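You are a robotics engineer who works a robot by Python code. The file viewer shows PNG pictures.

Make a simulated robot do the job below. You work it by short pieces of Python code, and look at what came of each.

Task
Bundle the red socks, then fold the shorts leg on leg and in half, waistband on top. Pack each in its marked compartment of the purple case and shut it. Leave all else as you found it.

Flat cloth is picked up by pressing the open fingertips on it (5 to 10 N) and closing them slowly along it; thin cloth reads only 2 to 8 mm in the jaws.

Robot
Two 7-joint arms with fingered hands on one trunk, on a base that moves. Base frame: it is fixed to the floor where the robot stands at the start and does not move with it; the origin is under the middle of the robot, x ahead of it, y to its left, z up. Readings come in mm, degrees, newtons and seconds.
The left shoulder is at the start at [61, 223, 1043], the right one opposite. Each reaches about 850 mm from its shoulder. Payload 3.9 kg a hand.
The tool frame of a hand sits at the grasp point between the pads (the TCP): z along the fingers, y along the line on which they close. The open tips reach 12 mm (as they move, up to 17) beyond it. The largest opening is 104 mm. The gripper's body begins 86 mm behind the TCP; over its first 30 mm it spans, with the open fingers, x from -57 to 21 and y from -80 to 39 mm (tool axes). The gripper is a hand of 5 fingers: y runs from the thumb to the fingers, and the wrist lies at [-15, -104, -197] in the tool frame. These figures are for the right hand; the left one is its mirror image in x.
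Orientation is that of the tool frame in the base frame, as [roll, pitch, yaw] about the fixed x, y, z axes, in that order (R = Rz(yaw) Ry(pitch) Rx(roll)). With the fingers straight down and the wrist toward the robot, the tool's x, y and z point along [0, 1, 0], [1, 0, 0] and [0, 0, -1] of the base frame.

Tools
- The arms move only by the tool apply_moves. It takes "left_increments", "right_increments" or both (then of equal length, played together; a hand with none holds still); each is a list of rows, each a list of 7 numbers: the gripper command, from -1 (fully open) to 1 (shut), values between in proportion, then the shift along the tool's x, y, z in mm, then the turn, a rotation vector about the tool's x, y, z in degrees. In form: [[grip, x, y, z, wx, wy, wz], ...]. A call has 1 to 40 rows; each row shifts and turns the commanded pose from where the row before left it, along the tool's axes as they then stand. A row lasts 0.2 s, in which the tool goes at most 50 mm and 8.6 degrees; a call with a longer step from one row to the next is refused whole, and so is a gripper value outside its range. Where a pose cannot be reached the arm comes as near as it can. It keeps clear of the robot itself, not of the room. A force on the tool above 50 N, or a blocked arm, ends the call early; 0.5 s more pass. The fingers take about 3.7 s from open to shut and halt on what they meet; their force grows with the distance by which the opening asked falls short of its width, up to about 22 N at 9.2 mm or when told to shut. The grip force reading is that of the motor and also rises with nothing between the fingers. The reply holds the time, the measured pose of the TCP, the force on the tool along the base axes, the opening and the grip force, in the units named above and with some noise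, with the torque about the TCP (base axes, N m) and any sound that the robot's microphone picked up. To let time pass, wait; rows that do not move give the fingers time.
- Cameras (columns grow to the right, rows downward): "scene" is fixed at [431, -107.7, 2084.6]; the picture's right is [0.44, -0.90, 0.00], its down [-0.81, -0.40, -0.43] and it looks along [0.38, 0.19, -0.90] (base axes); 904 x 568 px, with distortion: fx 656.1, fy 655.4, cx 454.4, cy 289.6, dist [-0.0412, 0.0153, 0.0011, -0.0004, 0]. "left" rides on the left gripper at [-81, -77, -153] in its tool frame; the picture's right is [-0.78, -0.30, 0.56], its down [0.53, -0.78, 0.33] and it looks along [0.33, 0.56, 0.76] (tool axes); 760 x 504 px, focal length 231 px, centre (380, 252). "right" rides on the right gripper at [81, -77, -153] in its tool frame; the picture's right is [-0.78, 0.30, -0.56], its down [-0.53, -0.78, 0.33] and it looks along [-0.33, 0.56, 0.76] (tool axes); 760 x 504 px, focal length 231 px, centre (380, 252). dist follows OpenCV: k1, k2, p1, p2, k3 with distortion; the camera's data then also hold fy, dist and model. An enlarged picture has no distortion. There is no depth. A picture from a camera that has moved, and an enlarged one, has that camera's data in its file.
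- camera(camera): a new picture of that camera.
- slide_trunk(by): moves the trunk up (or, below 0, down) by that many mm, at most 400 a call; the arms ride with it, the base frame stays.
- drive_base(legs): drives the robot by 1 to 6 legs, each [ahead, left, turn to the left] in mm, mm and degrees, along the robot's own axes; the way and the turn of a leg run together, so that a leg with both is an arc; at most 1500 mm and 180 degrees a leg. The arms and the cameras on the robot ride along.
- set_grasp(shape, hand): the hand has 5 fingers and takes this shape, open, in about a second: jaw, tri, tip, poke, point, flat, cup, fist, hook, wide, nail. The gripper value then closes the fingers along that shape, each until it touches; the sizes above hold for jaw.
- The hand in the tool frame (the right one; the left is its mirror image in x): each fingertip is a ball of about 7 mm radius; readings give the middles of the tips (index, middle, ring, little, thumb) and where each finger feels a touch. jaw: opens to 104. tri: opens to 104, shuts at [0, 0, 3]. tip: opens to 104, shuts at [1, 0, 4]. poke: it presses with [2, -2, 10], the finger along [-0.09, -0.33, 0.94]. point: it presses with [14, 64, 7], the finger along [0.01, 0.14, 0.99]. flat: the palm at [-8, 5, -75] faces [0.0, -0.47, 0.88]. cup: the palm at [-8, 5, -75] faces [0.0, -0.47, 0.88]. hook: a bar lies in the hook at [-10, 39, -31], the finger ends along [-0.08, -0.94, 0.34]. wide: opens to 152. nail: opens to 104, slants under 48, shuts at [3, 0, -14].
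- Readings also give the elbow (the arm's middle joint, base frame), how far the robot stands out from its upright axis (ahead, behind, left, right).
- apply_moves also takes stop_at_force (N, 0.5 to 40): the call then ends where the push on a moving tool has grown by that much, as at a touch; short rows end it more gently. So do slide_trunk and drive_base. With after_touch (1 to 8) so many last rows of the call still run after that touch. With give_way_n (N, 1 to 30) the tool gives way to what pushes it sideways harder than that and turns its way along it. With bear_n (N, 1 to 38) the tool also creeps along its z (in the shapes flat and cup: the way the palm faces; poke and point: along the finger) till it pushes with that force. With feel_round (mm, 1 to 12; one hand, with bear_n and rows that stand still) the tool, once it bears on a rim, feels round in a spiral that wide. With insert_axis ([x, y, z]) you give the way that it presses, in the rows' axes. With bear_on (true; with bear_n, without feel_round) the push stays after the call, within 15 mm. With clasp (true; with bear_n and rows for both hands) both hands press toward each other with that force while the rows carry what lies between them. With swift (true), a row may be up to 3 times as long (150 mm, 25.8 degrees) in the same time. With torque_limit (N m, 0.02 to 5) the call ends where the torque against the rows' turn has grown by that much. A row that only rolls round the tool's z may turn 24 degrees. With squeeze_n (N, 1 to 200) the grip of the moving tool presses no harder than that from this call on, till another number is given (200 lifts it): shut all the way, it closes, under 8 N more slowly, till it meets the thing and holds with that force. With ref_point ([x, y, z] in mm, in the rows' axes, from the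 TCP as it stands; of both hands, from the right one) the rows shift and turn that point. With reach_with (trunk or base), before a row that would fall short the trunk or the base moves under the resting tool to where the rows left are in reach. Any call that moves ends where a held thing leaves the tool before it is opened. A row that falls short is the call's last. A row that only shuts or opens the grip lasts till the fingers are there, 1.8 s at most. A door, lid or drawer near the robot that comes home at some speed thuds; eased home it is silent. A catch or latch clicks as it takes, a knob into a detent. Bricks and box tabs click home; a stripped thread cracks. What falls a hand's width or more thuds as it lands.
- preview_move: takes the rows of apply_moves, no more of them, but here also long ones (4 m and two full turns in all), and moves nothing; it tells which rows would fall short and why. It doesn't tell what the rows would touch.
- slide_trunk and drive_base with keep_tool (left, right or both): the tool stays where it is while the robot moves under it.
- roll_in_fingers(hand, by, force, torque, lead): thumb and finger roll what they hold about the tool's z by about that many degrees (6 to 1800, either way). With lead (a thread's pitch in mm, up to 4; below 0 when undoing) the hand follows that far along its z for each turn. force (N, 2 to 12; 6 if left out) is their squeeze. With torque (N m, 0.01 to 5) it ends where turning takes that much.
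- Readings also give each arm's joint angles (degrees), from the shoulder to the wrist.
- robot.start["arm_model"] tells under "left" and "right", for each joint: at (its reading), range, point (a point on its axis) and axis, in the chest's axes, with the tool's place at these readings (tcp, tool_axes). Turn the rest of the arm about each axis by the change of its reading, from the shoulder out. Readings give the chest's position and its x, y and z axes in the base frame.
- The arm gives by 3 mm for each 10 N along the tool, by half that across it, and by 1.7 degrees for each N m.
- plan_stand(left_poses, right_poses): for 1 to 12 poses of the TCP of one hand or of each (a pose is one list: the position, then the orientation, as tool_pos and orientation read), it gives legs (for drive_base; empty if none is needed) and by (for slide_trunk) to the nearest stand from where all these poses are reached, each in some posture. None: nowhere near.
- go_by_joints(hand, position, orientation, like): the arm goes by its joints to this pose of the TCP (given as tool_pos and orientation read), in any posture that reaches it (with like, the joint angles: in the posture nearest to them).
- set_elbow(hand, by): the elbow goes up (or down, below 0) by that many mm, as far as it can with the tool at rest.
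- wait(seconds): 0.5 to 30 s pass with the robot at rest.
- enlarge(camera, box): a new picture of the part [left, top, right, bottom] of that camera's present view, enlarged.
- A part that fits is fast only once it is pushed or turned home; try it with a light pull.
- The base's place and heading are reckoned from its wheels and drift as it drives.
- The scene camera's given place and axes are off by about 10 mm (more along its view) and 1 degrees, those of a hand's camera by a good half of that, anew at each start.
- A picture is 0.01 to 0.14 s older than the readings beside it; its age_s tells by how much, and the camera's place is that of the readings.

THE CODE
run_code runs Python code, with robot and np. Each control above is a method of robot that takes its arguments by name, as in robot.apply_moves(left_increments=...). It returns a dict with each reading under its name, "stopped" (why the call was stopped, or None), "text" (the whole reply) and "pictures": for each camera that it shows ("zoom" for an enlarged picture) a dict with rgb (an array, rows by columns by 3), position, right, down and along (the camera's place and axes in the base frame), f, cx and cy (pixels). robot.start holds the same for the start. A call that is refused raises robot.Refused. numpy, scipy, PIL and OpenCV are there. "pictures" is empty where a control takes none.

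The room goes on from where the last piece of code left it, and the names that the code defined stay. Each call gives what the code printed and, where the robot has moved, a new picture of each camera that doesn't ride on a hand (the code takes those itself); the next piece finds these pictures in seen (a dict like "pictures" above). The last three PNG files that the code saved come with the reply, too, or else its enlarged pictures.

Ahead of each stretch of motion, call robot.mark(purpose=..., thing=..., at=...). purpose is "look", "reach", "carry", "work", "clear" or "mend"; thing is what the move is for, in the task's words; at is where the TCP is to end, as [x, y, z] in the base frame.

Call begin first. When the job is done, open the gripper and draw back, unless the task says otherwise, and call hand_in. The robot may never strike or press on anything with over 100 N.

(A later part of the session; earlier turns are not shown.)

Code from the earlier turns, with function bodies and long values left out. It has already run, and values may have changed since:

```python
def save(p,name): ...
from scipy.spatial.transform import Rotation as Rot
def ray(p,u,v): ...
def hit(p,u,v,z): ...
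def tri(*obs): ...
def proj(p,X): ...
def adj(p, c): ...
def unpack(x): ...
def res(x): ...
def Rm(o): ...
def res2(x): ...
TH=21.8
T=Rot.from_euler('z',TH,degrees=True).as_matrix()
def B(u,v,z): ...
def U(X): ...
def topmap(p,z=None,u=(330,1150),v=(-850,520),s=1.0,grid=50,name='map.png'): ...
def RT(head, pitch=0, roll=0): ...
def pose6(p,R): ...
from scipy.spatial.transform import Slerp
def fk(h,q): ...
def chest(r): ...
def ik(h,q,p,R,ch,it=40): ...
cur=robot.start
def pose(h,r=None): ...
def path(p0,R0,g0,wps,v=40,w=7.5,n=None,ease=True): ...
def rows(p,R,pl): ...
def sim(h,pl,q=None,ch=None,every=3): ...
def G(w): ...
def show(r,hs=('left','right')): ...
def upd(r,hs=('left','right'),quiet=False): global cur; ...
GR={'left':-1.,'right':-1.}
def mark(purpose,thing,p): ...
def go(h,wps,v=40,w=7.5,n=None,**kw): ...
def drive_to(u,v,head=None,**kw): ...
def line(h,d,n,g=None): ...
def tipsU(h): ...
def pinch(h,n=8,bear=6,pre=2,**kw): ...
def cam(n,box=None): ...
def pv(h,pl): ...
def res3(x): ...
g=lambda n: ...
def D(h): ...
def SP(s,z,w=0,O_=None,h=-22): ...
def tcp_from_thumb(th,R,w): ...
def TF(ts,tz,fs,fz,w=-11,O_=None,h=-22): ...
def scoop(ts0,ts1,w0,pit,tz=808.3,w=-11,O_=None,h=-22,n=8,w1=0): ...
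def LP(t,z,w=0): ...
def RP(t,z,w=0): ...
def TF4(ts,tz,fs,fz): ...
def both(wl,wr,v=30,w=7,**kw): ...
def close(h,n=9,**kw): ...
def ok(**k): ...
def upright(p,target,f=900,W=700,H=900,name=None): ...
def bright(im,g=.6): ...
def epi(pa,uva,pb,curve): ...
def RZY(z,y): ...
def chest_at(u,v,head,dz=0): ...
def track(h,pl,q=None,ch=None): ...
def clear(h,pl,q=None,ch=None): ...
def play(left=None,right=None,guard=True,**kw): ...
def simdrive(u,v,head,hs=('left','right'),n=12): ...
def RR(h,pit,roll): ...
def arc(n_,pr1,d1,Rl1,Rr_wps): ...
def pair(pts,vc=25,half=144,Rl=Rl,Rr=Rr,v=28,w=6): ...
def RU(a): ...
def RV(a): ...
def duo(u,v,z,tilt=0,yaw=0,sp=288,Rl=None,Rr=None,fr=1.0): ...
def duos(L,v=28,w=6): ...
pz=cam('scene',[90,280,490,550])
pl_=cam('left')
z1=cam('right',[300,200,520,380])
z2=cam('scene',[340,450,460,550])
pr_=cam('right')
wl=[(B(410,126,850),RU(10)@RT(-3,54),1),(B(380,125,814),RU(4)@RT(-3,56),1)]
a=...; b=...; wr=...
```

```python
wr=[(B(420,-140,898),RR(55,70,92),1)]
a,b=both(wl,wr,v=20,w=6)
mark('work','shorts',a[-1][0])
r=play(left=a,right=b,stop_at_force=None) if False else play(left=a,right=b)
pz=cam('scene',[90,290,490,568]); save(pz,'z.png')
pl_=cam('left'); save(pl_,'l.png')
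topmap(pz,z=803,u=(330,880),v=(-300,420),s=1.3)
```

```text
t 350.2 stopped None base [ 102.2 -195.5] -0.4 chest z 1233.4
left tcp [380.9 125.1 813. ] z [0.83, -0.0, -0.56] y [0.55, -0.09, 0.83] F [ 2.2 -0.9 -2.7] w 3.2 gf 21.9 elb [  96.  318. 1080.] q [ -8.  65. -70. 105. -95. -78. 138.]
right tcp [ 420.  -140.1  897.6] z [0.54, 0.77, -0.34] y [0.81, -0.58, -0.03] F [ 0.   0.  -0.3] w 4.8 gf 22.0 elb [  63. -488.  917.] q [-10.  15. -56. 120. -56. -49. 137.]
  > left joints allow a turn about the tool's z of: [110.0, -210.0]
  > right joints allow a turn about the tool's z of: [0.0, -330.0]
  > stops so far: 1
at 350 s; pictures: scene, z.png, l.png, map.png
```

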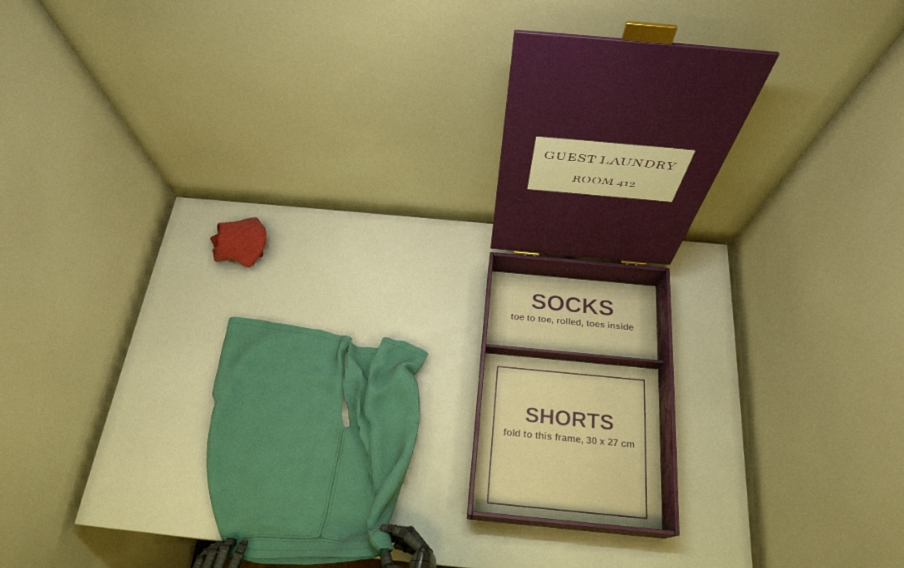

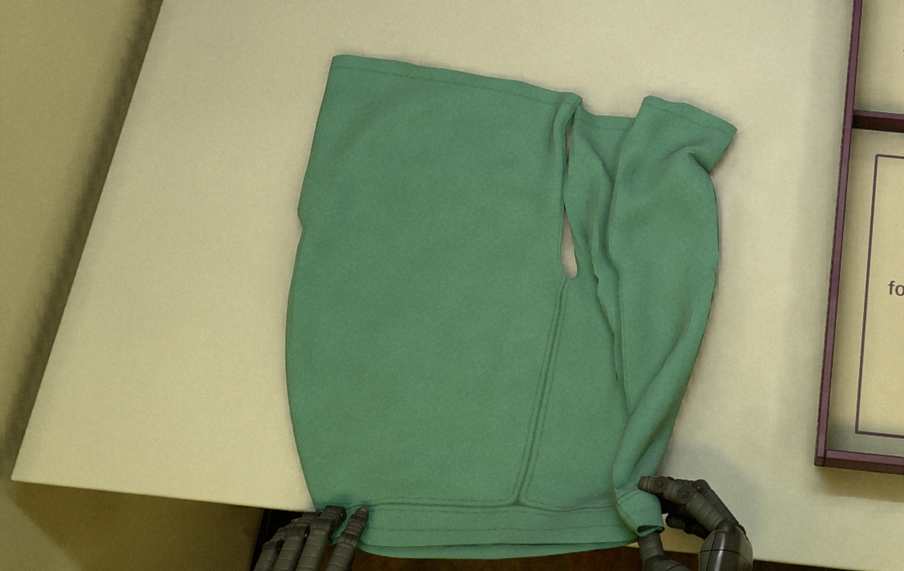

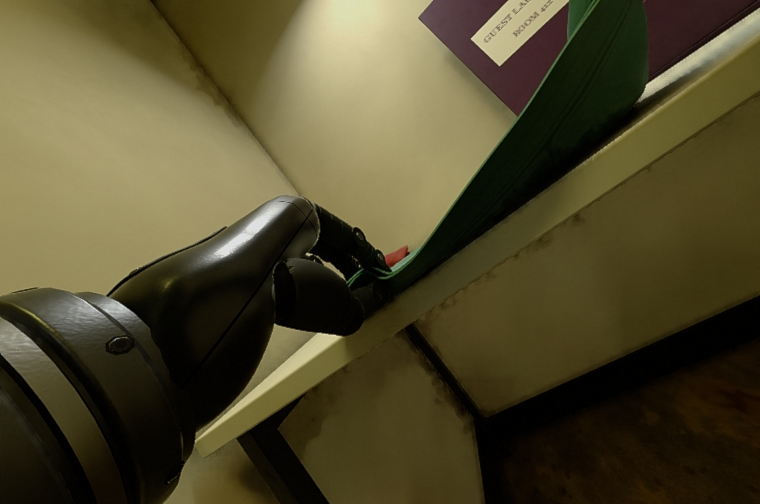

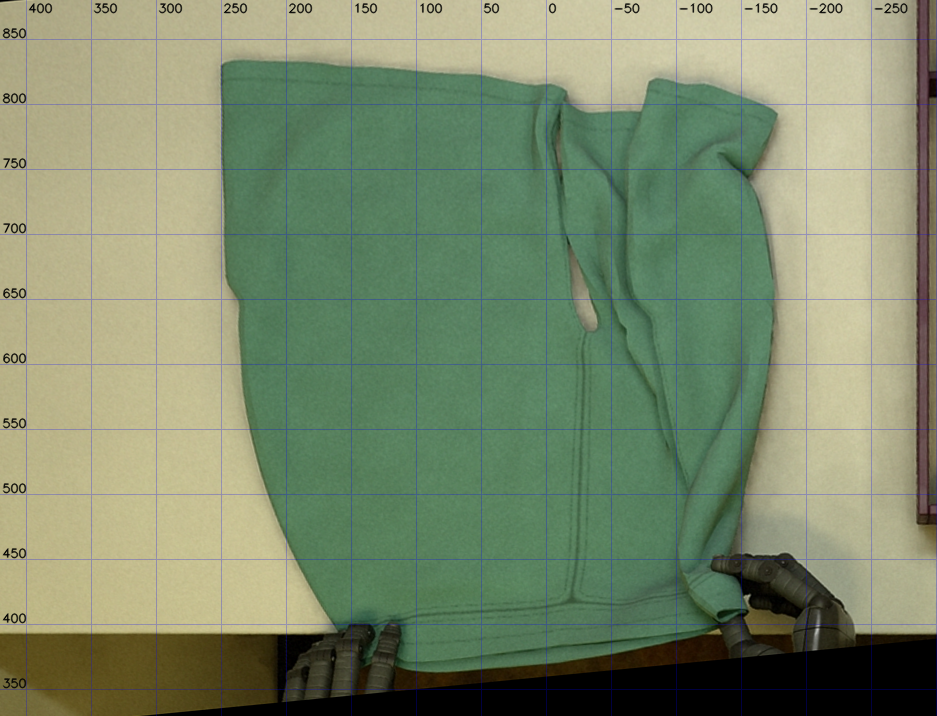

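```python
def rel(P,R,ub,vb,hb,dz):
    """pose as it would stand to the robot, were the base at (ub,vb,hb) and the trunk dz higher"""
    x,y,a=cur['robot x, y, heading'];M=RV(a-(hb+TH))
    return np.array([x,y,0])+M@(P-B(ub,vb,dz)),M@R
def emu(h,wps,st,v=60,w=14):
    W=[(*rel(p,R,*st),g) for p,R,g in wps]
    return path(*pose(h),GR[h],W,v=40,w=7.5)
WR=lambda he=30,pe=10:[(B(420,-140,898),RR(55,70,92),1),(B(395,-90,925),RR(50,45,60),1),(B(385,-25,940),RR(45,25,25),1),(B(380,60,905),RR(he+5,pe+2,8),1),(B(378,110,835),RT(he,pe),1)]
WL=lambda hp=-60,he=-40:[(B(790,-75,812),RT(hp,30),1),(B(795,-70,950),RT(hp,25),1),(B(800,-25,1065),RT(hp+5,25),1),(B(805,130,1010),RT(he-5,25),1),(B(808,235,825),RT(he,25),1),(B(795,255,830),RT(he,25),1)]
def evalst(st,wl,wr):
    ch=chest_at(*st);out=[]
    for h,wps in(('left',wl),('right',wr)):
        # reach first pose with interpolated chest
        x,y,a=cur['robot x, y, heading'];u0,v0,_=U([x,y,0]);h0=a-TH
        p0,R0=pose(h)
        pre=path(p0,R0,1,[(B(450,120,1000),RT(-10,45),1),wps[0]] if h=='left' else [wps[0]],n=12)
        n=len(pre);chs=[chest_at(u0+(st[0]-u0)*f,v0+(st[1]-v0)*f,h0+(st[2]-h0)*f,st[3]*f) for f in np.linspace(0,1,n+1)[1:]]
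        q=track(h,pre,ch=chs)[2][-1]
        pl=path(*wps[0],wps[1:],v=49,w=8.4)
        bad,E,Wr,Q,er=clear(h,pl,q,ch)
        pts=np.concatenate([E*(1-f)+Wr*f for f in np.linspace(0,1,5)])
        out.append((h[0],bad,round(er.max()),'q4min',round(Q[:,3].min()),'q2min',round(Q[:,1].min()),'elbv',round(E[:,1].max()),'trunkd',round(np.hypot(pts[:,0]-st[0],pts[:,1]-st[1]).min())))
    return out
for st in [(100,-60,-10,-100),(100,-20,-10,-100),(120,-60,-10,-100),(140,-60,-5,-100),(160,-60,0,-100),(100,-60,-18,-60),(140,-20,-10,-40),(140,-20,-10,0),(170,-20,0,-60)]:
    print(st);[print('   ',o) for o in evalst(st,WL(),WR())]
```

```text
(100, -60, -10, -100)
    ('l', ['left wall 380'], 0, 'q4min', 44, 'q2min', 15, 'elbv', 364, 'trunkd', 443)
    ('r', [], 57, 'q4min', 112, 'q2min', -8, 'elbv', -250, 'trunkd', 151)
(100, -20, -10, -100)
    ('l', ['left wall 400'], 0, 'q4min', 41, 'q2min', 10, 'elbv', 401, 'trunkd', 429)
    ('r', [], 94, 'q4min', 119, 'q2min', -1, 'elbv', -252, 'trunkd', 161)
(120, -60, -10, -100)
    ('l', ['left wall 384'], 0, 'q4min', 54, 'q2min', 18, 'elbv', 385, 'trunkd', 445)
    ('r', [], 84, 'q4min', 115, 'q2min', -9, 'elbv', -242, 'trunkd', 132)
(140, -60, -5, -100)
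    ('l', ['left wall 385'], 0, 'q4min', 54, 'q2min', 13, 'elbv', 386, 'trunkd', 427)
    ('r', [], 128, 'q4min', 118, 'q2min', -9, 'elbv', -222, 'trunkd', 113)
(160, -60, 0, -100)
    ('l', ['left wall 384'], 0, 'q4min', 54, 'q2min', 8, 'elbv', 384, 'trunkd', 409)
    ('r', [], 164, 'q4min', 121, 'q2min', -11, 'elbv', -197, 'trunkd', 96)
(100, -60, -18, -60)
    ('l', ['left wall 380'], 0, 'q4min', 51, 'q2min', 32, 'elbv', 375, 'trunkd', 479)
    ('r', [], 0, 'q4min', 106, 'q2min', -10, 'elbv', -266, 'trunkd', 151)
(140, -20, -10, -40)
    ('l', ['left wall 415'], 0, 'q4min', 49, 'q2min', 19, 'elbv', 416, 'trunkd', 444)
    ('r', [], 77, 'q4min', 118, 'q2min', 2, 'elbv', -254, 'trunkd', 121)
(140, -20, -10, 0)
    ('l', ['left wall 407'], 0, 'q4min', 39, 'q2min', 16, 'elbv', 408, 'trunkd', 423)
    ('r', [], 19, 'q4min', 113, 'q2min', 4, 'elbv', -263, 'trunkd', 121)
(170, -20, 0, -60)
    ('l', ['left wall 413'], 0, 'q4min', 48, 'q2min', 7, 'elbv', 413, 'trunkd', 401)
    ('r', [], 181, 'q4min', 125, 'q2min', 0, 'elbv', -219, 'trunkd', 86)
at 350 s; pictures: none, as the robot has not moved
```

```python
def okemu(h,wps,st,pre=[]):
    W=[(*rel(p,R,*st),g) for p,R,g in wps]
    pl=[]
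    p0,R0=pose(h)
    seq=[(p0,R0,1)]+pre+W
    for (pa,Ra,_),(pb,Rb,g) in zip(seq,seq[1:]):
        n=int(np.ceil(max(np.linalg.norm(pb-pa)/70,np.degrees(Rot.from_matrix(Ra.T@Rb).magnitude())/14,1)))
        S=Slerp([0,1],Rot.from_matrix([Ra,Rb]))
        pl+=[(pa+(pb-pa)*f,S(f).as_matrix(),GR[h]) for f in np.linspace(0,1,n+1)[1:]]
    return len(pl),ok(**{h:pl})
for st in [(100,-60,-18,-60),(100,-70,-20,-30),(100,-70,-22,0),(85,-70,-20,-60),(110,-80,-22,0),(110,-60,-22,0)]:
    wl=WL(-58,-33);wr=WR(35,15)
    print(st);[print('   ',o) for o in evalst(st,wl,wr)]
    print('   R',okemu('right',wr,st))
    print('   L',okemu('left',wl,st,pre=[(B(450,120,1000),RT(-10,45),1)]))
```

```text
(100, -60, -18, -60)
    ('l', ['left wall 392'], 1, 'q4min', 54, 'q2min', 33, 'elbv', 393, 'trunkd', 479)
    ('r', [], 0, 'q4min', 109, 'q2min', -6, 'elbv', -286, 'trunkd', 152)
   R (12, 'ok')
   L (21, 'ok')
(100, -70, -20, -30)
    ('l', [], 1, 'q4min', 52, 'q2min', 37, 'elbv', 375, 'trunkd', 485)
    ('r', [], 0, 'q4min', 103, 'q2min', -8, 'elbv', -289, 'trunkd', 150)
   R (12, 'ok')
   L (21, 'ok')
(100, -70, -22, 0)
    ('l', [], 0, 'q4min', 49, 'q2min', 38, 'elbv', 374, 'trunkd', 475)
    ('r', [], 0, 'q4min', 99, 'q2min', -8, 'elbv', -291, 'trunkd', 150)
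   R (12, 'ok')
   L (21, 'ok')
(85, -70, -20, -60)
    ('l', [], 0, 'q4min', 52, 'q2min', 35, 'elbv', 374, 'trunkd', 487)
    ('r', [], 0, 'q4min', 104, 'q2min', -9, 'elbv', -289, 'trunkd', 165)
   R (12, 'ok')
   L (21, 'ok')
(110, -80, -22, 0)
    ('l', [], 0, 'q4min', 53, 'q2min', 41, 'elbv', 374, 'trunkd', 481)
    ('r', [], 0, 'q4min', 98, 'q2min', -9, 'elbv', -290, 'trunkd', 138)
   R (12, 'ok')
   L (20, 'ok')
(110, -60, -22, 0)
    ('l', ['left wall 387'], 0, 'q4min', 53, 'q2min', 39, 'elbv', 387, 'trunkd', 477)
    ('r', [], 0, 'q4min', 102, 'q2min', -6, 'elbv', -291, 'trunkd', 142)
   R (12, 'ok')
   L (21, 'ok')
at 350 s; pictures: scene
```

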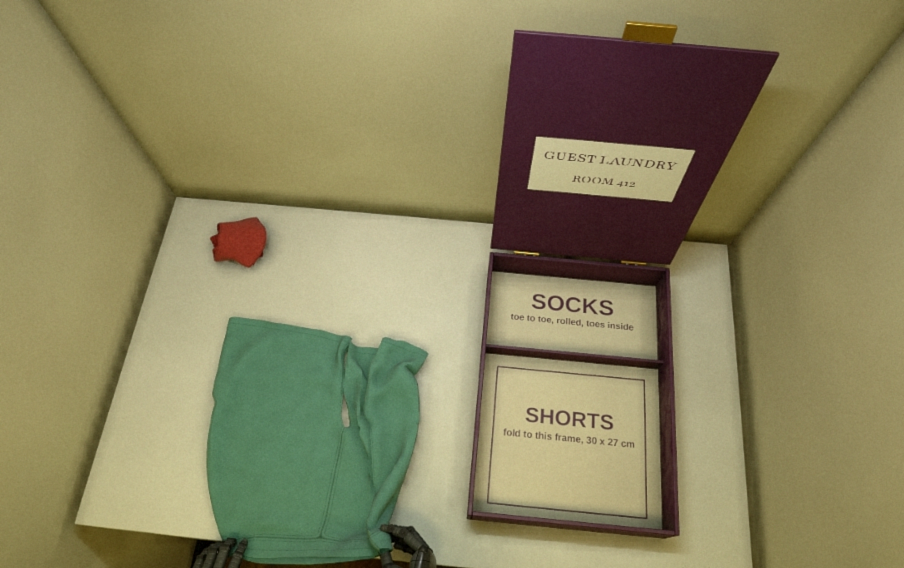

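```python
ST=(98,-80,-22,0)
hp,Rh=rel(B(778,-35,905),RT(-60,30),*ST); print(U(hp).round())
p0,R0=pose('left')
pl=[(p0,R0,1+(G(28)-1)*(i+1)/4) for i in range(4)]+[(p0,R0,G(28))]*1
pl+=path(p0,R0,G(28),[(B(352,125,818),R0,G(30)),(B(352,122,865),RT(-5,50),G(40)),(B(480,115,930),RT(-18,40),G(55)),(hp,Rh,G(64))],v=40,w=7)
bad,E,Wr,Q,er=clear('left',pl);print(len(pl),bad,E[-1].round(),Q[-1].round(),er.max(),ok(left=pl))
mark('clear','shorts',hp)
r=play(left=pl)
simdrive(*ST[:3],hs=('right',))
```

```text
[718.  97. 905.]
19 [] [ 283.  263. 1080.] [ 46.  48. -51.  66. -58.  30. 113.] 0.2799845160780612 ok
t 356.0 stopped None base [ 102.2 -195.5] -0.4 chest z 1234.3
left tcp [717.5  96.2 903.7] z [0.39, -0.31, -0.87] y [0.68, -0.54, 0.5] F [ 0.1 -0.9 -0.8] w 62.1 gf 0.1 elb [ 282.  258. 1073.] q [ 43.  47. -47.  67. -62.  31. 115.]
  > left joints allow a turn about the tool's z of: [60.0, -10.0]
  > stops so far: 1
right [] elbow v [-483. -476. -468. -460. -451. -441.] end [   0. -436.  943.] [  5.  30. -60. 120. -31. -35. 131.] err 0.3
at 356 s; pictures: scene
```

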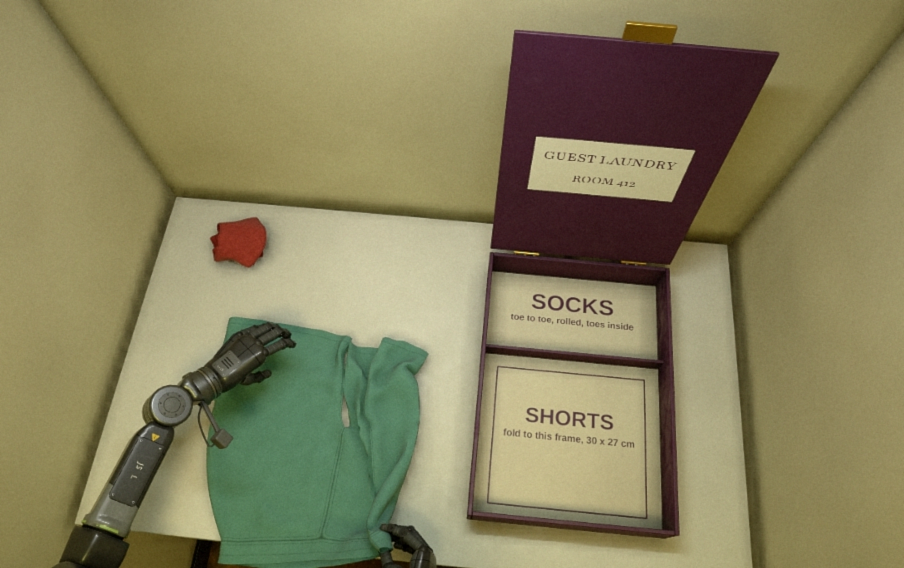

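```python
lA=cam('left'); save(lA,'lA.png')
sA=cam('scene',[320,310,450,420]); save(sA,'sA.png')
mark('reach','shorts',B(778,-35,905))
r=drive_to(*ST[:3],keep_tool='right')
lB=cam('left'); save(lB,'lB.png')
```

```text
t 359.6 stopped None base [ 95.  -77.3] -21.5 chest z 1233.5
left tcp [775.4 -29.7 904.2] z [0.25, -0.43, -0.87] y [0.44, -0.74, 0.5] F [-0.3 -1.2 -0.9] w 62.1 gf 0.1 elb [ 427.  278. 1073.] q [ 44.  47. -47.  67. -62.  31. 116.]
right tcp [ 420.4 -136.9  896.8] z [0.53, 0.78, -0.34] y [0.82, -0.57, -0.04] F [-0.5  0.4  0. ] w 4.8 gf 21.9 elb [   2. -439.  941.] q [  5.  29. -60. 120. -30. -35. 130.]
  > stops so far: 1
at 360 s; pictures: scene, lA.png, sA.png, lB.png
```

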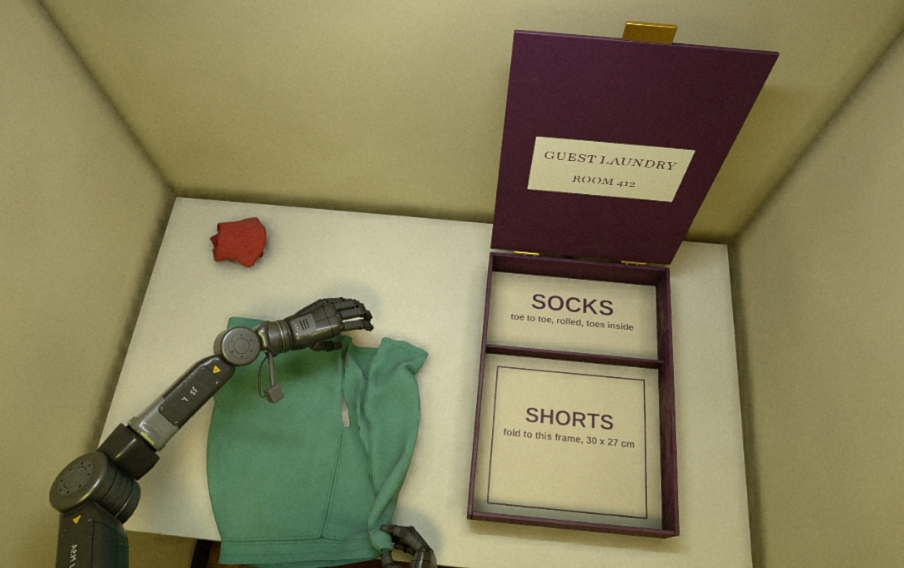

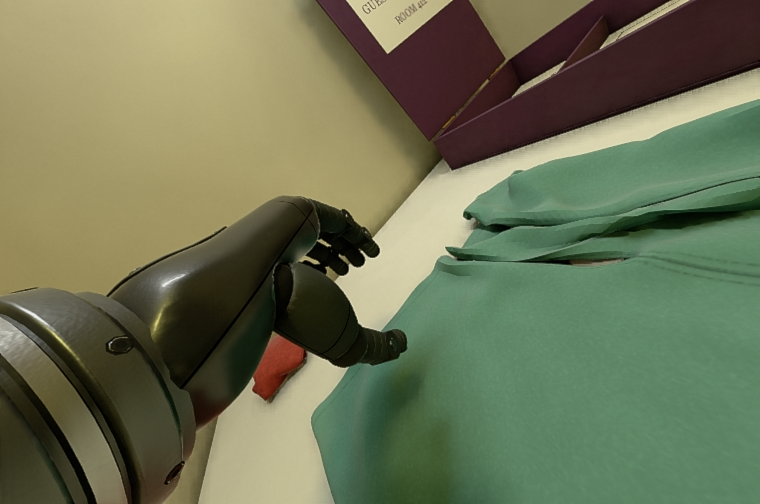

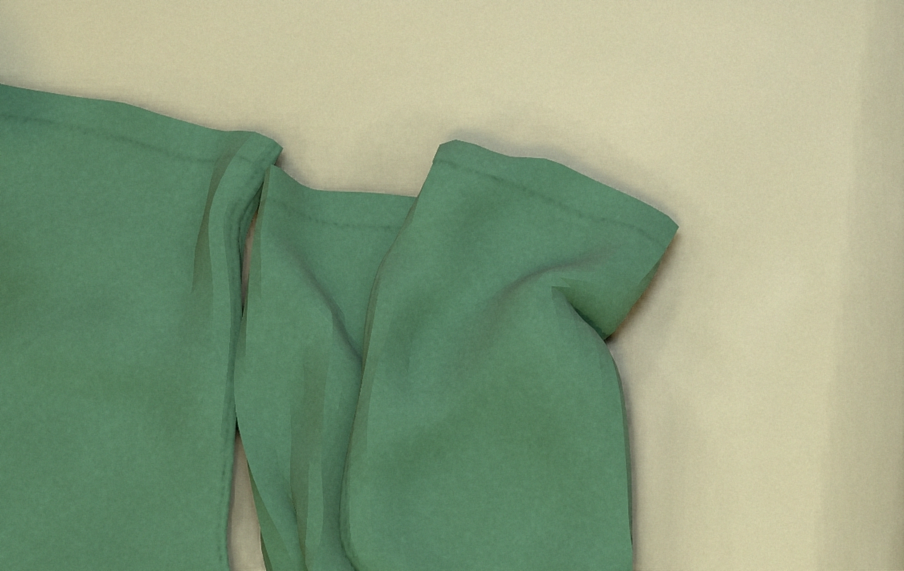

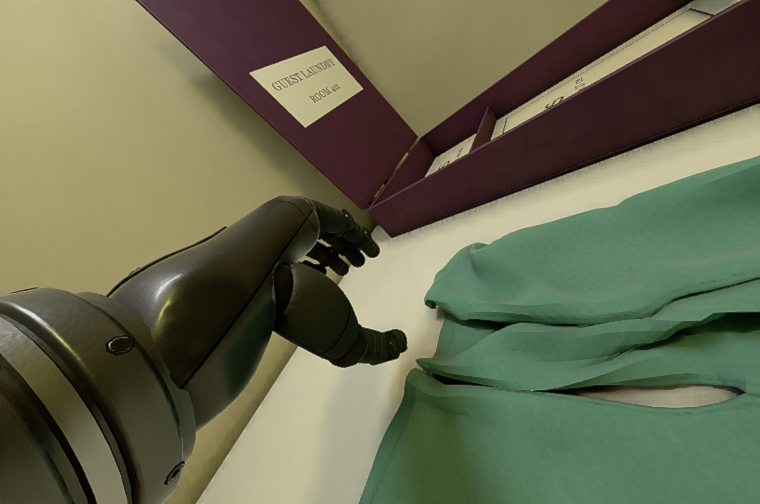

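```python
zB=cam('left',[380,220,600,400]); save(zB,'zB.png')
sB=cam('scene',[320,310,450,420]); save(sB,'sB.png')
print(tipsU('left'))
```

```text
[[788.  -62.8 918.9]
 [803.3 -54.7 920.2]
 [816.5 -44.1 923.7]
 [828.3 -33.6 935.1]
 [758.4  -0.5 882.1]]
at 360 s; pictures: zB.png, sB.png
```

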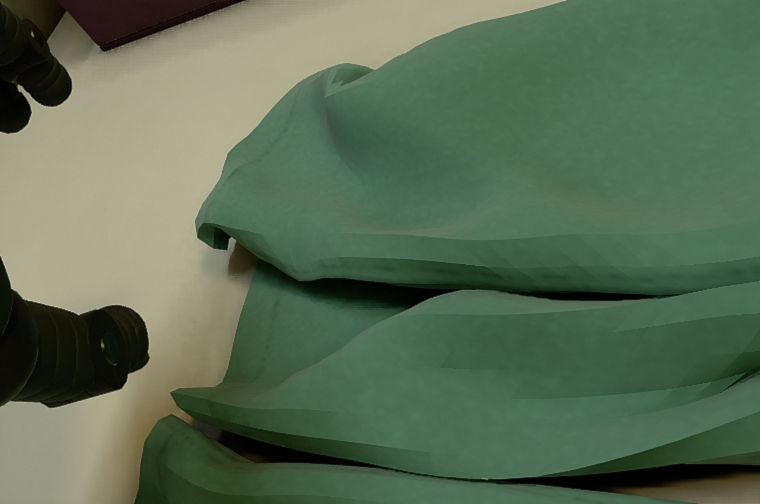

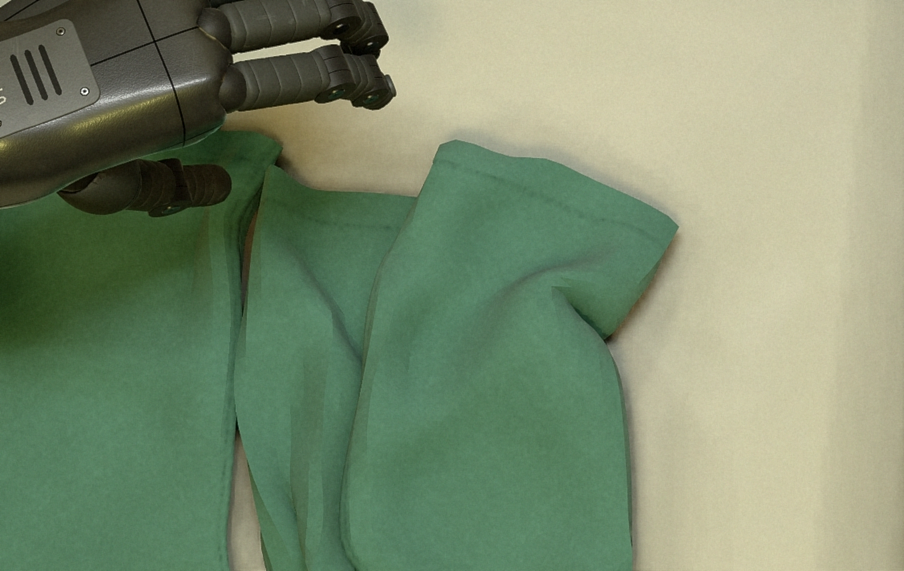

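```python
for nm,a_,b_ in [('corner',(440,146),(198,228)),('corner2',(455,141),(200,215)),('inner hem R',(273,166),(172,393)),('left inner',(280,150),(172,416))]:
    X,e=tri((sB,*a_),(zB,*b_)); print(nm,U(X).round(1),e.round(1))
edge=[(435,160),(417,198),(395,243),(375,280),(366,350),(352,420),(342,490)]
for q in [(232,237),(265,260),(303,279),(380,283),(460,286),(560,290),(660,294)]:
    X,d=epi(zB,q,sB,edge); print(q,U(X).round(1),round(d,1))
for q in [(256,262),(240,310),(225,380)]: print('lower hem',U(hit(zB,*q,805)).round(1))
for q in [(415,198),(360,193),(315,191)]: print('lower hem scene',U(hit(sB,*q,805)).round(1))
X,d=epi(zB,(460,291),sB,[(280,240),(310,280),(335,320),(360,360)]);print('ridge',U(X).round(1),d)
th=B(*tipsU('left')[4]); print(proj(sB,th[None]),proj(zB,th[None]))
```

```text
corner [810.1 -81.7 825.8] [1.6 1.6]
corner2 [811.9 -87.9 826.2] [0.8 0.8]
inner hem R [797.  -15.9 823.3] [2.8 2.8]
left inner [809.6 -14.3 806.1] [2.5 2.5]
(232, 237) [796.8 -78.9 821.8] 0.2
(265, 260) [785.  -73.3 813.9] 0.2
(303, 279) [770.1 -67.7 809.8] 0.2
(380, 283) [739.9 -63.9 813.5] 0.6
(460, 286) [716.5 -63.7 812.5] 0.3
(560, 290) [691.7 -63.  812.1] 0.3
(660, 294) [671.5 -63.1 810.7] 0.7
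lower hem [796.  -78.5 805. ]
lower hem [797. -57. 805.]
lower hem [794.8 -29.2 805. ]
lower hem scene [793.2 -72.8 805. ]
lower hem scene [793.1 -50.7 805. ]
lower hem scene [792.2 -32.7 805. ]
ridge [717.2 -63.2 810.6] 15.588390818150685
[[189.4 199.3]] [[145.7 351.9]]
at 360 s; pictures: none, as the robot has not moved
```

```python
Rp=RT(-66,32); w0=52
def thp(u,v,z,R=None,w=None): 
    R=Rp if R is None else R; w=w0 if w is None else w
    return (tcp_from_thumb(B(u,v,z),R,w),R,G(w))
pl=path(*pose('left'),GR['left'],[thp(802,-45,835),thp(802,-54,813.5)],v=30,w=6)
pl+=path(*pl[-1],[thp(798,-76,812.5),thp(789,-95,813.5)],v=9,w=6,ease=False)
bad,E,Wr,Q,er=clear('left',pl);print(len(pl),bad,E[-1].round(),Wr[-1].round(),Q[-1].round(),er.max(),ok(left=pl))
mark('reach','shorts',pl[-1][0])
r=play(left=pl)
print(tipsU('left'))
zB=cam('left',[330,200,550,380]); save(zB,'zB.png')
sB=cam('scene',[320,290,450,400]); save(sB,'sB.png')
```

```text
11 [] [ 188.  -25. 1524.] [ 201. -147. 1801.] [ 169.  -22.  -83.    3. -101.   86. -171.] 1284.8354165708884 ok
t 363.1 stopped None base [ 94.9 -77.5] -21.5 chest z 1233.6
left tcp [ 799.6 -120.3  834.5] z [0.21, -0.49, -0.85] y [0.34, -0.77, 0.53] F [-0.3 -1.3 -0.7] w 52.2 gf 0.0 elb [ 460.  136. 1054.] q [ 52.  22. -41.  28. -56.  45.  85.]
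  > left joints allow a turn about the tool's z of: [0.0, -20.0]
  > stops so far: 1
[[ 806.4 -150.   848.6]
 [ 822.1 -143.6  848.2]
 [ 836.7 -135.5  852.3]
 [ 849.2 -124.9  863.8]
 [ 788.8  -95.2  813.3]]
at 363 s; pictures: scene, zB.png, sB.png
```

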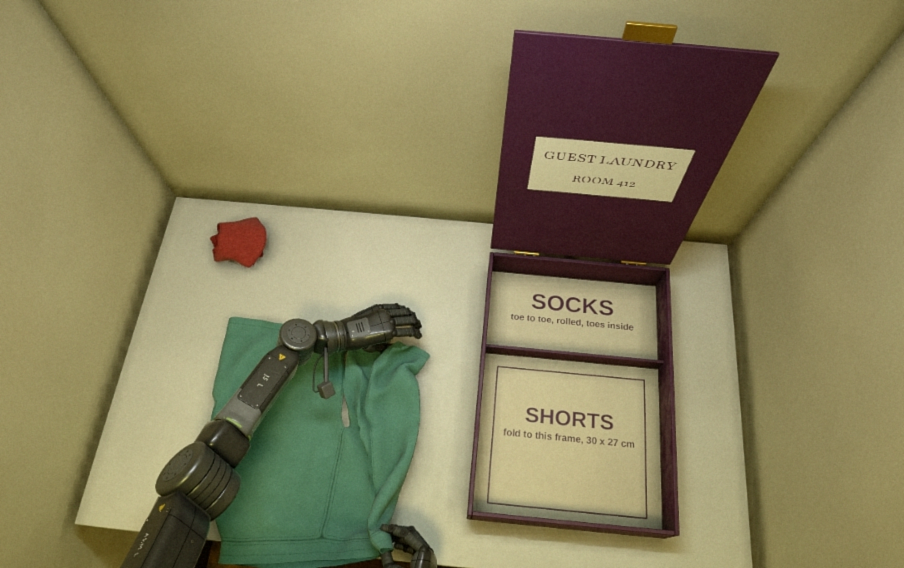

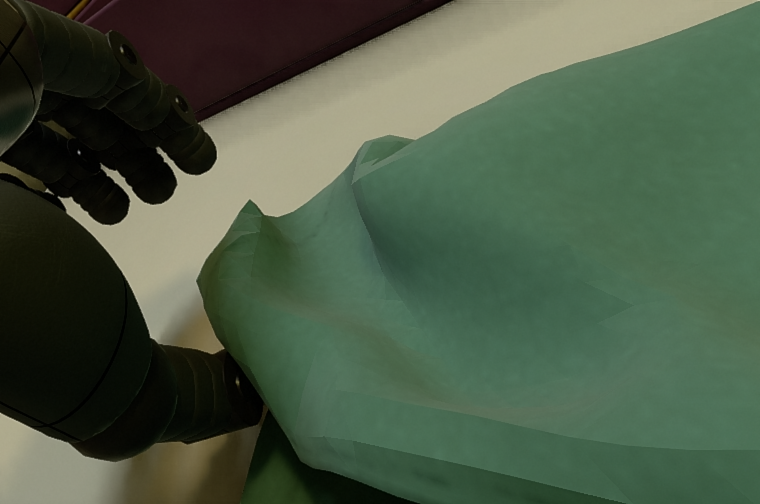

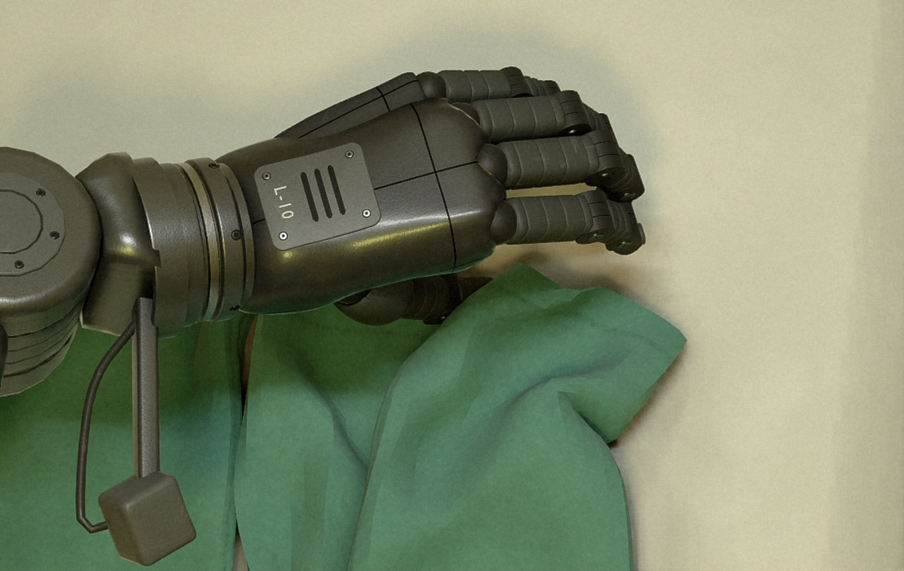

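```python
X,e=tri((sB,520,264),(zB,250,200)); print('corner',U(X).round(1),e.round(1))
edge=[(520,264),(490,280),(462,303),(440,325),(405,355),(385,390),(374,440),(360,520)]
for q in [(198,280),(215,330),(245,375),(268,410),(303,465),(400,497)]:
    X,d=epi(zB,q,sB,edge); print(q,U(X).round(1),round(d,1))
hem=[(520,264),(548,282),(575,291),(605,288),(640,305),(687,340)]
for q in [(280,217),(320,193),(350,165)]:
    X,d=epi(zB,q,sB,hem); print('hem',q,U(X).round(1),round(d,1))
tp=np.array([B(*t) for t in tipsU('left')]); print(proj(sB,tp).round(),proj(zB,tp).round())
```

```text
corner [ 790.  -122.6  850.5] [8. 8.]
(198, 280) [ 793.8 -103.9  845.7] 9.4
(215, 330) [ 800.3 -100.9  830.1] 12.9
(245, 375) [ 805.4 -100.2  810.8] 7.1
(268, 410) [809.6 -99.5 794.5] 2.4
(303, 465) [798.5 -87.6 786.8] 0.1
(400, 497) [747.8 -67.8 815.3] 0.1
hem (280, 217) [ 799.  -146.4  824.4] 0.1
hem (320, 193) [ 795.9 -165.1  814.8] 0.2
hem (350, 165) [ 788.5 -178.   812.6] 0.0
[[605. 251.]
 [594. 212.]
 [578. 171.]
 [553. 128.]
 [467. 310.]] [[219. 163.]
 [179. 191.]
 [131. 212.]
 [ 69. 221.]
 [280. 383.]]
at 363 s; pictures: none, as the robot has not moved
```

```python
R2=RT(-70,20)
pl=path(*pose('left'),GR['left'],[thp(778,-97,814,RT(-68,27)),thp(768,-98,814,R2)],v=8,w=3,ease=False)
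print(len(pl),ok(left=pl))
r=play(left=pl,guard=False)
print(tipsU('left'))
zB=cam('left',[330,200,550,380]); save(zB,'zB.png')
sB=cam('scene',[320,290,450,400]); save(sB,'sB.png')
```

```text
5 ok
t 364.5 stopped None base [ 94.9 -77.5] -21.5 chest z 1233.6
left tcp [ 779.1 -126.4  828.3] z [0.12, -0.32, -0.94] y [0.32, -0.88, 0.34] F [-0.5 -0.8 -0.1] w 52.2 gf 0.1 elb [ 468.  148. 1068.] q [ 55.  25. -54.  36. -66.  43. 104.]
  > left joints allow a turn about the tool's z of: [10.0, -20.0]
  > stops so far: 1
[[ 784.6 -158.6  835.8]
 [ 800.7 -153.2  835.4]
 [ 816.1 -146.9  839.8]
 [ 830.1 -139.6  852.1]
 [ 768.7  -97.   813.3]]
at 365 s; pictures: scene, zB.png, sB.png
```

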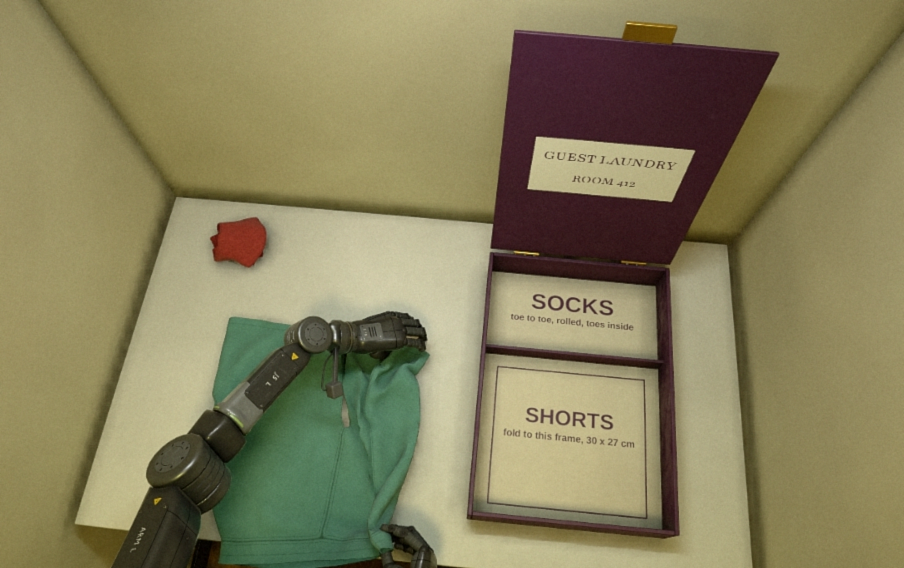

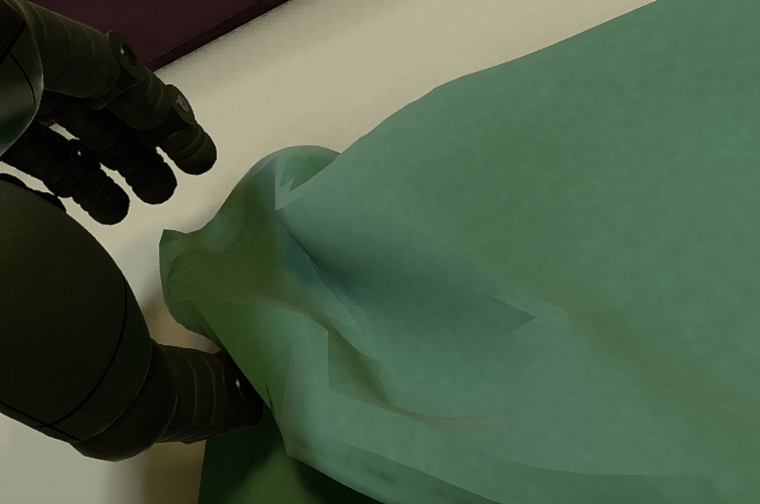

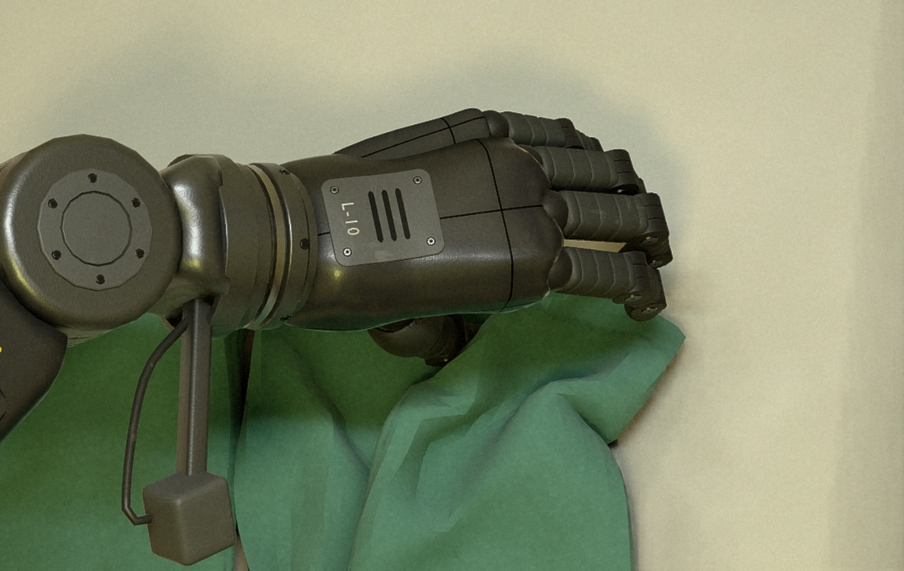

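```python
pl=path(*pose('left'),GR['left'],[thp(767,-102,813.5,RT(-70,10),50)],v=8,w=4,ease=False)
for i in range(1,9):
    f=i/8;ww=50*(1-f)
    pl.append((tcp_from_thumb(B(767+2*f,-102-13*f,813.5+.5*f),RT(-70,10+5*f),max(ww,4)),RT(-70,10+5*f),G(ww) if i<8 else 1.))
pl+=[pl[-1]]*2
print(len(pl),ok(left=pl))
r=play(left=pl,guard=False)
print(tipsU('left'))
zB=cam('left',[300,180,520,360]); save(zB,'zB.png')
sB=cam('scene',[320,290,450,400]); save(sB,'sB.png')
```

```text
13 ok
t 367.6 stopped None base [ 94.9 -77.5] -21.5 chest z 1233.6
left tcp [ 771.7 -123.7  820. ] z [0.09, -0.25, -0.97] y [0.33, -0.91, 0.26] F [-0.3 -0.7  0.4] w 0.0 gf 13.4 elb [ 472.  148. 1074.] q [ 57.  26. -59.  38. -70.  43. 111.]
  > left_mean force: [-0.01, -0.86, 0.12]
  > right_mean force: [-0.45, 0.14, -0.21]
  > left joints allow a turn about the tool's z of: [10.0, -10.0]
  > stops so far: 1
[[ 767.2 -132.   816. ]
 [ 781.7 -121.9  815.3]
 [ 797.9 -113.8  818.8]
 [ 810.  -107.4  831.2]
 [ 769.2 -118.5  814.4]]
at 368 s; pictures: scene, zB.png, sB.png
```

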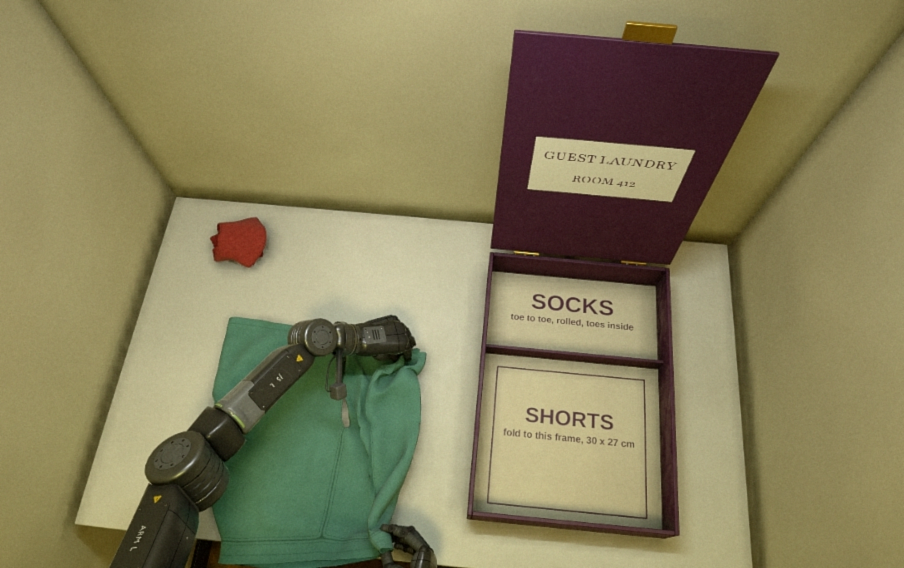

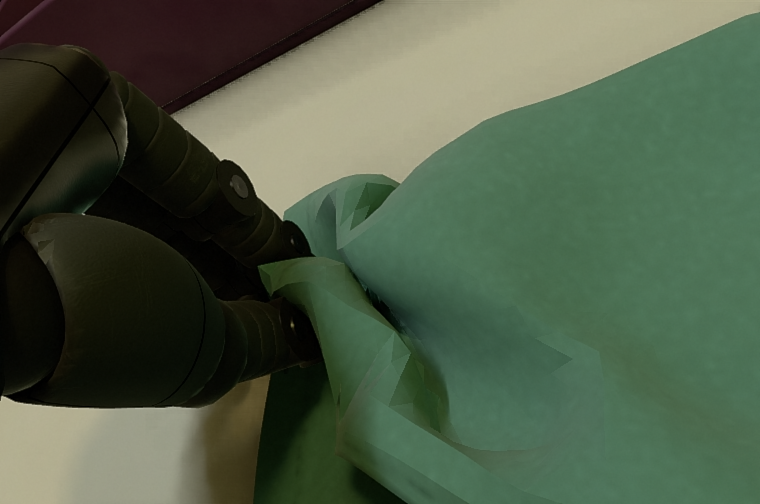

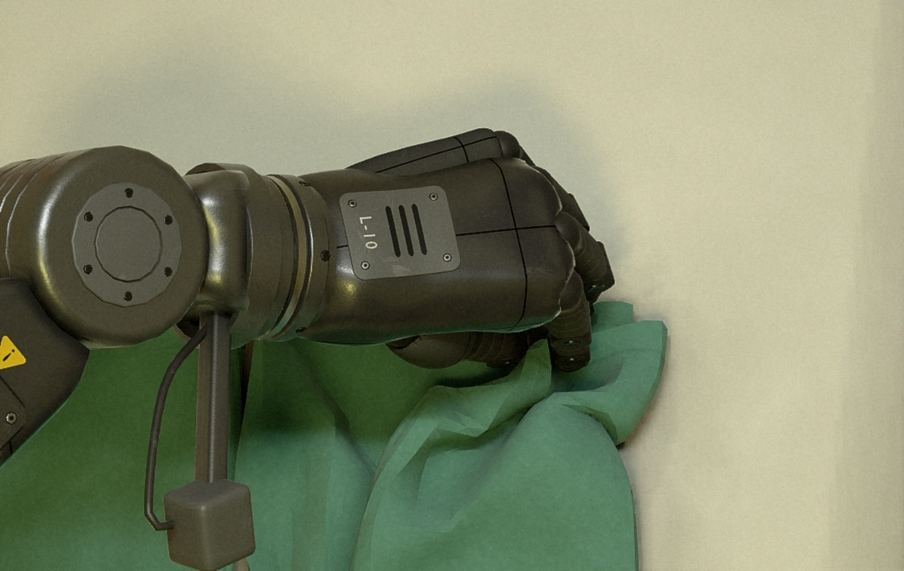

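```python
print([l for l in cur['text'].split('\n') if 'left' in l and ('finger' in l or 'width' in l)])
pl=path(*pose('left'),1,[(B(774,-116,865),RT(-68,18),1)],v=12,w=4,ease=False)
mark('work','shorts',B(806,232,828))
r=play(left=pl,guard=False)
print([l for l in cur['text'].split('\n') if 'left' in l and ('finger' in l or 'width' in l)])
zB=cam('left',[300,180,560,400]); save(zB,'zB.png')
sB=cam('scene',[320,280,450,400]); save(sB,'sB.png')
```

```text
['left_gripper_width: 0.0', 'left_finger_force: 13.4', 'left_fingertips: [[-7.1, 4.9, 5.5], [10.0, 0.4, 5.0], [28.0, -0.6, 1.0], [41.5, 0.8, -11.5], [-0.6, -7.1, 3.9]]']
t 369.2 stopped None base [ 94.9 -77.5] -21.5 chest z 1233.6
left tcp [ 773.8 -115.9  864.7] z [0.11, -0.29, -0.95] y [0.35, -0.88, 0.31] F [-0.2 -0.7 -0.4] w 0.0 gf 21.7 elb [ 471.  187. 1084.] q [ 57.  33. -60.  50. -71.  40. 119.]
  > left joints allow a turn about the tool's z of: [20.0, -10.0]
  > stops so far: 1
['left_gripper_width: 0.0', 'left_finger_force: 21.7', 'left_fingertips: [[-7.9, 5.1, 4.5], [7.8, -1.9, 3.1], [28.0, -0.6, 1.0], [41.5, 0.8, -11.5], [-1.8, -2.9, 2.9]]']
at 369 s; pictures: scene, zB.png, sB.png
```

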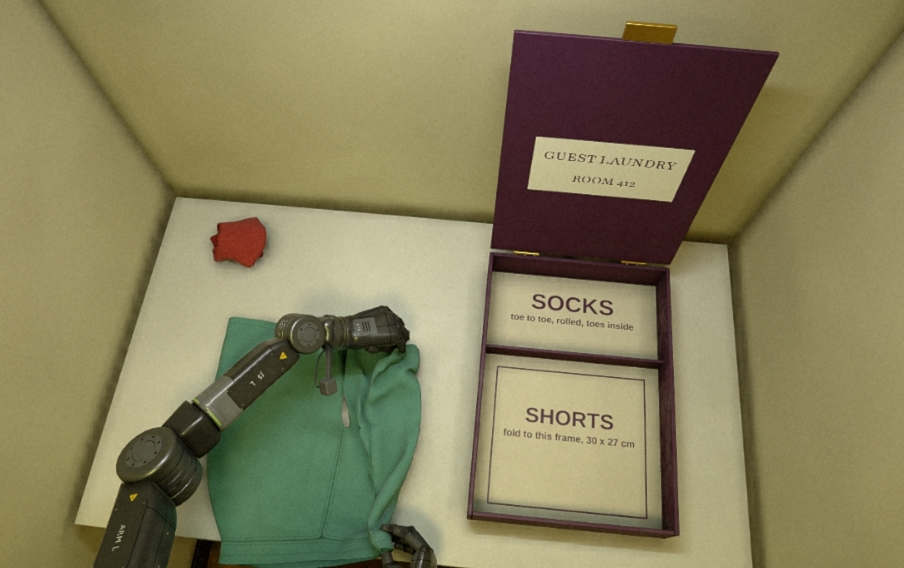

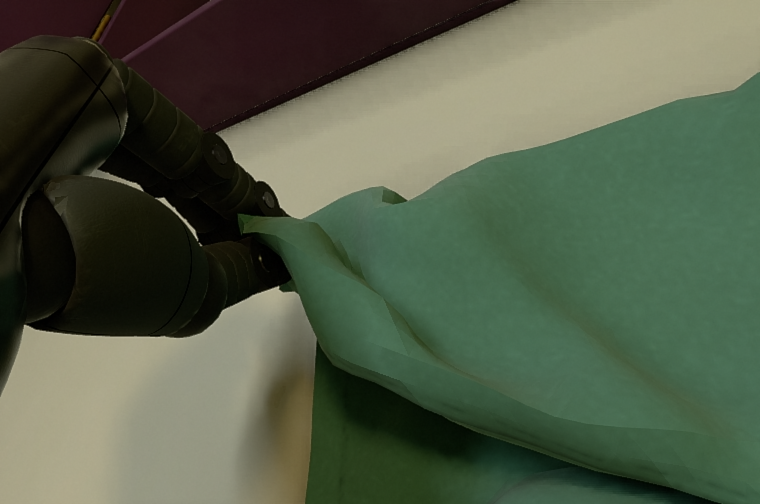

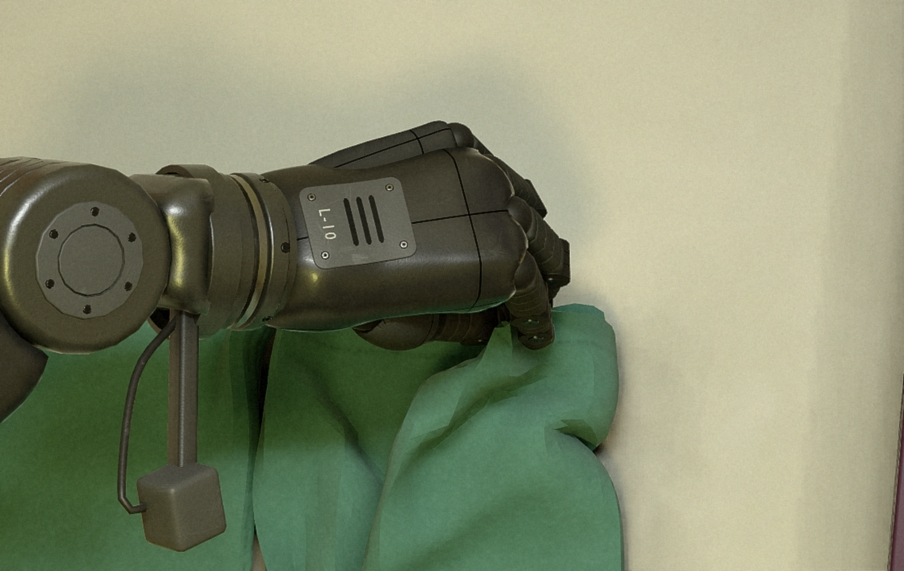

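```python
wl=[(B(790,-100,950),RT(-64,20),1),(B(800,-70,1035),RT(-60,22),1),(B(802,-35,1075),RT(-55,24),1)]
wr=[(B(398,-115,912),RR(52,58,72),1),(B(386,-78,930),RR(48,42,50),1),(B(380,-38,938),RR(45,28,30),1)]
a,b=both(wl,wr,v=22,w=6); print(len(a),ok(left=a,right=b), np.linalg.norm(np.array([x[0] for x in a])-np.array([x[0] for x in b]),axis=1).round())
for h,pl in(('left',a),('right',b)):
    bad,E,Wr,Q,er=clear(h,pl); print(h,bad,'tcp',U(pl[-1][0]).round(),'elb',E[-1].round(),'maxv',E[:,1].max().round(),'wr',Wr[-1].round(),Q[-1].round(),er.max().round(1))
r=play(left=a,right=b)
pl_=cam('left'); save(pl_,'l.png')
pr_=cam('right'); save(pr_,'r.png')
pz=cam('scene',[160,230,490,568]); save(pz,'z.png')
```

```text
14 ok [358. 366. 375. 385. 393. 400. 406. 412. 419. 426. 433. 438. 442. 444.]
left [] tcp [ 802.  -35. 1075.] elb [ 465.  287. 1175.] maxv 287.0 wr [ 714.  117. 1213.] [ 72.  53. -63.  74. -81.  41. 154.] 0.3
right [] tcp [380. -38. 938.] elb [ 164. -416.  964.] maxv -416.0 wr [ 226. -137. 1066.] [ 33.  15. -86. 130. -12. -73.  67.] 0.2
t 372.5 stopped None base [ 94.9 -77.5] -21.5 chest z 1234.0
left tcp [ 802.1  -34.8 1074.8] z [0.23, -0.33, -0.91] y [0.53, -0.75, 0.41] F [-2.1 -1.  -2.1] w 0.0 gf 21.5 elb [ 465.  287. 1176.] q [ 72.  54. -63.  74. -82.  40. 154.]
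right tcp [379.9 -37.4 938. ] z [0.33, 0.33, -0.88] y [0.89, 0.19, 0.41] F [1.1 0.  0.3] w 4.8 gf 22.5 elb [ 159. -415.  961.] q [ 32.  15. -85. 130. -13. -73.  66.]
  > left joints allow a turn about the tool's z of: [60.0, 0.0]
  > right joints allow a turn about the tool's z of: [30.0, -140.0]
  > stops so far: 1
at 373 s; pictures: scene, l.png, r.png, z.png
```

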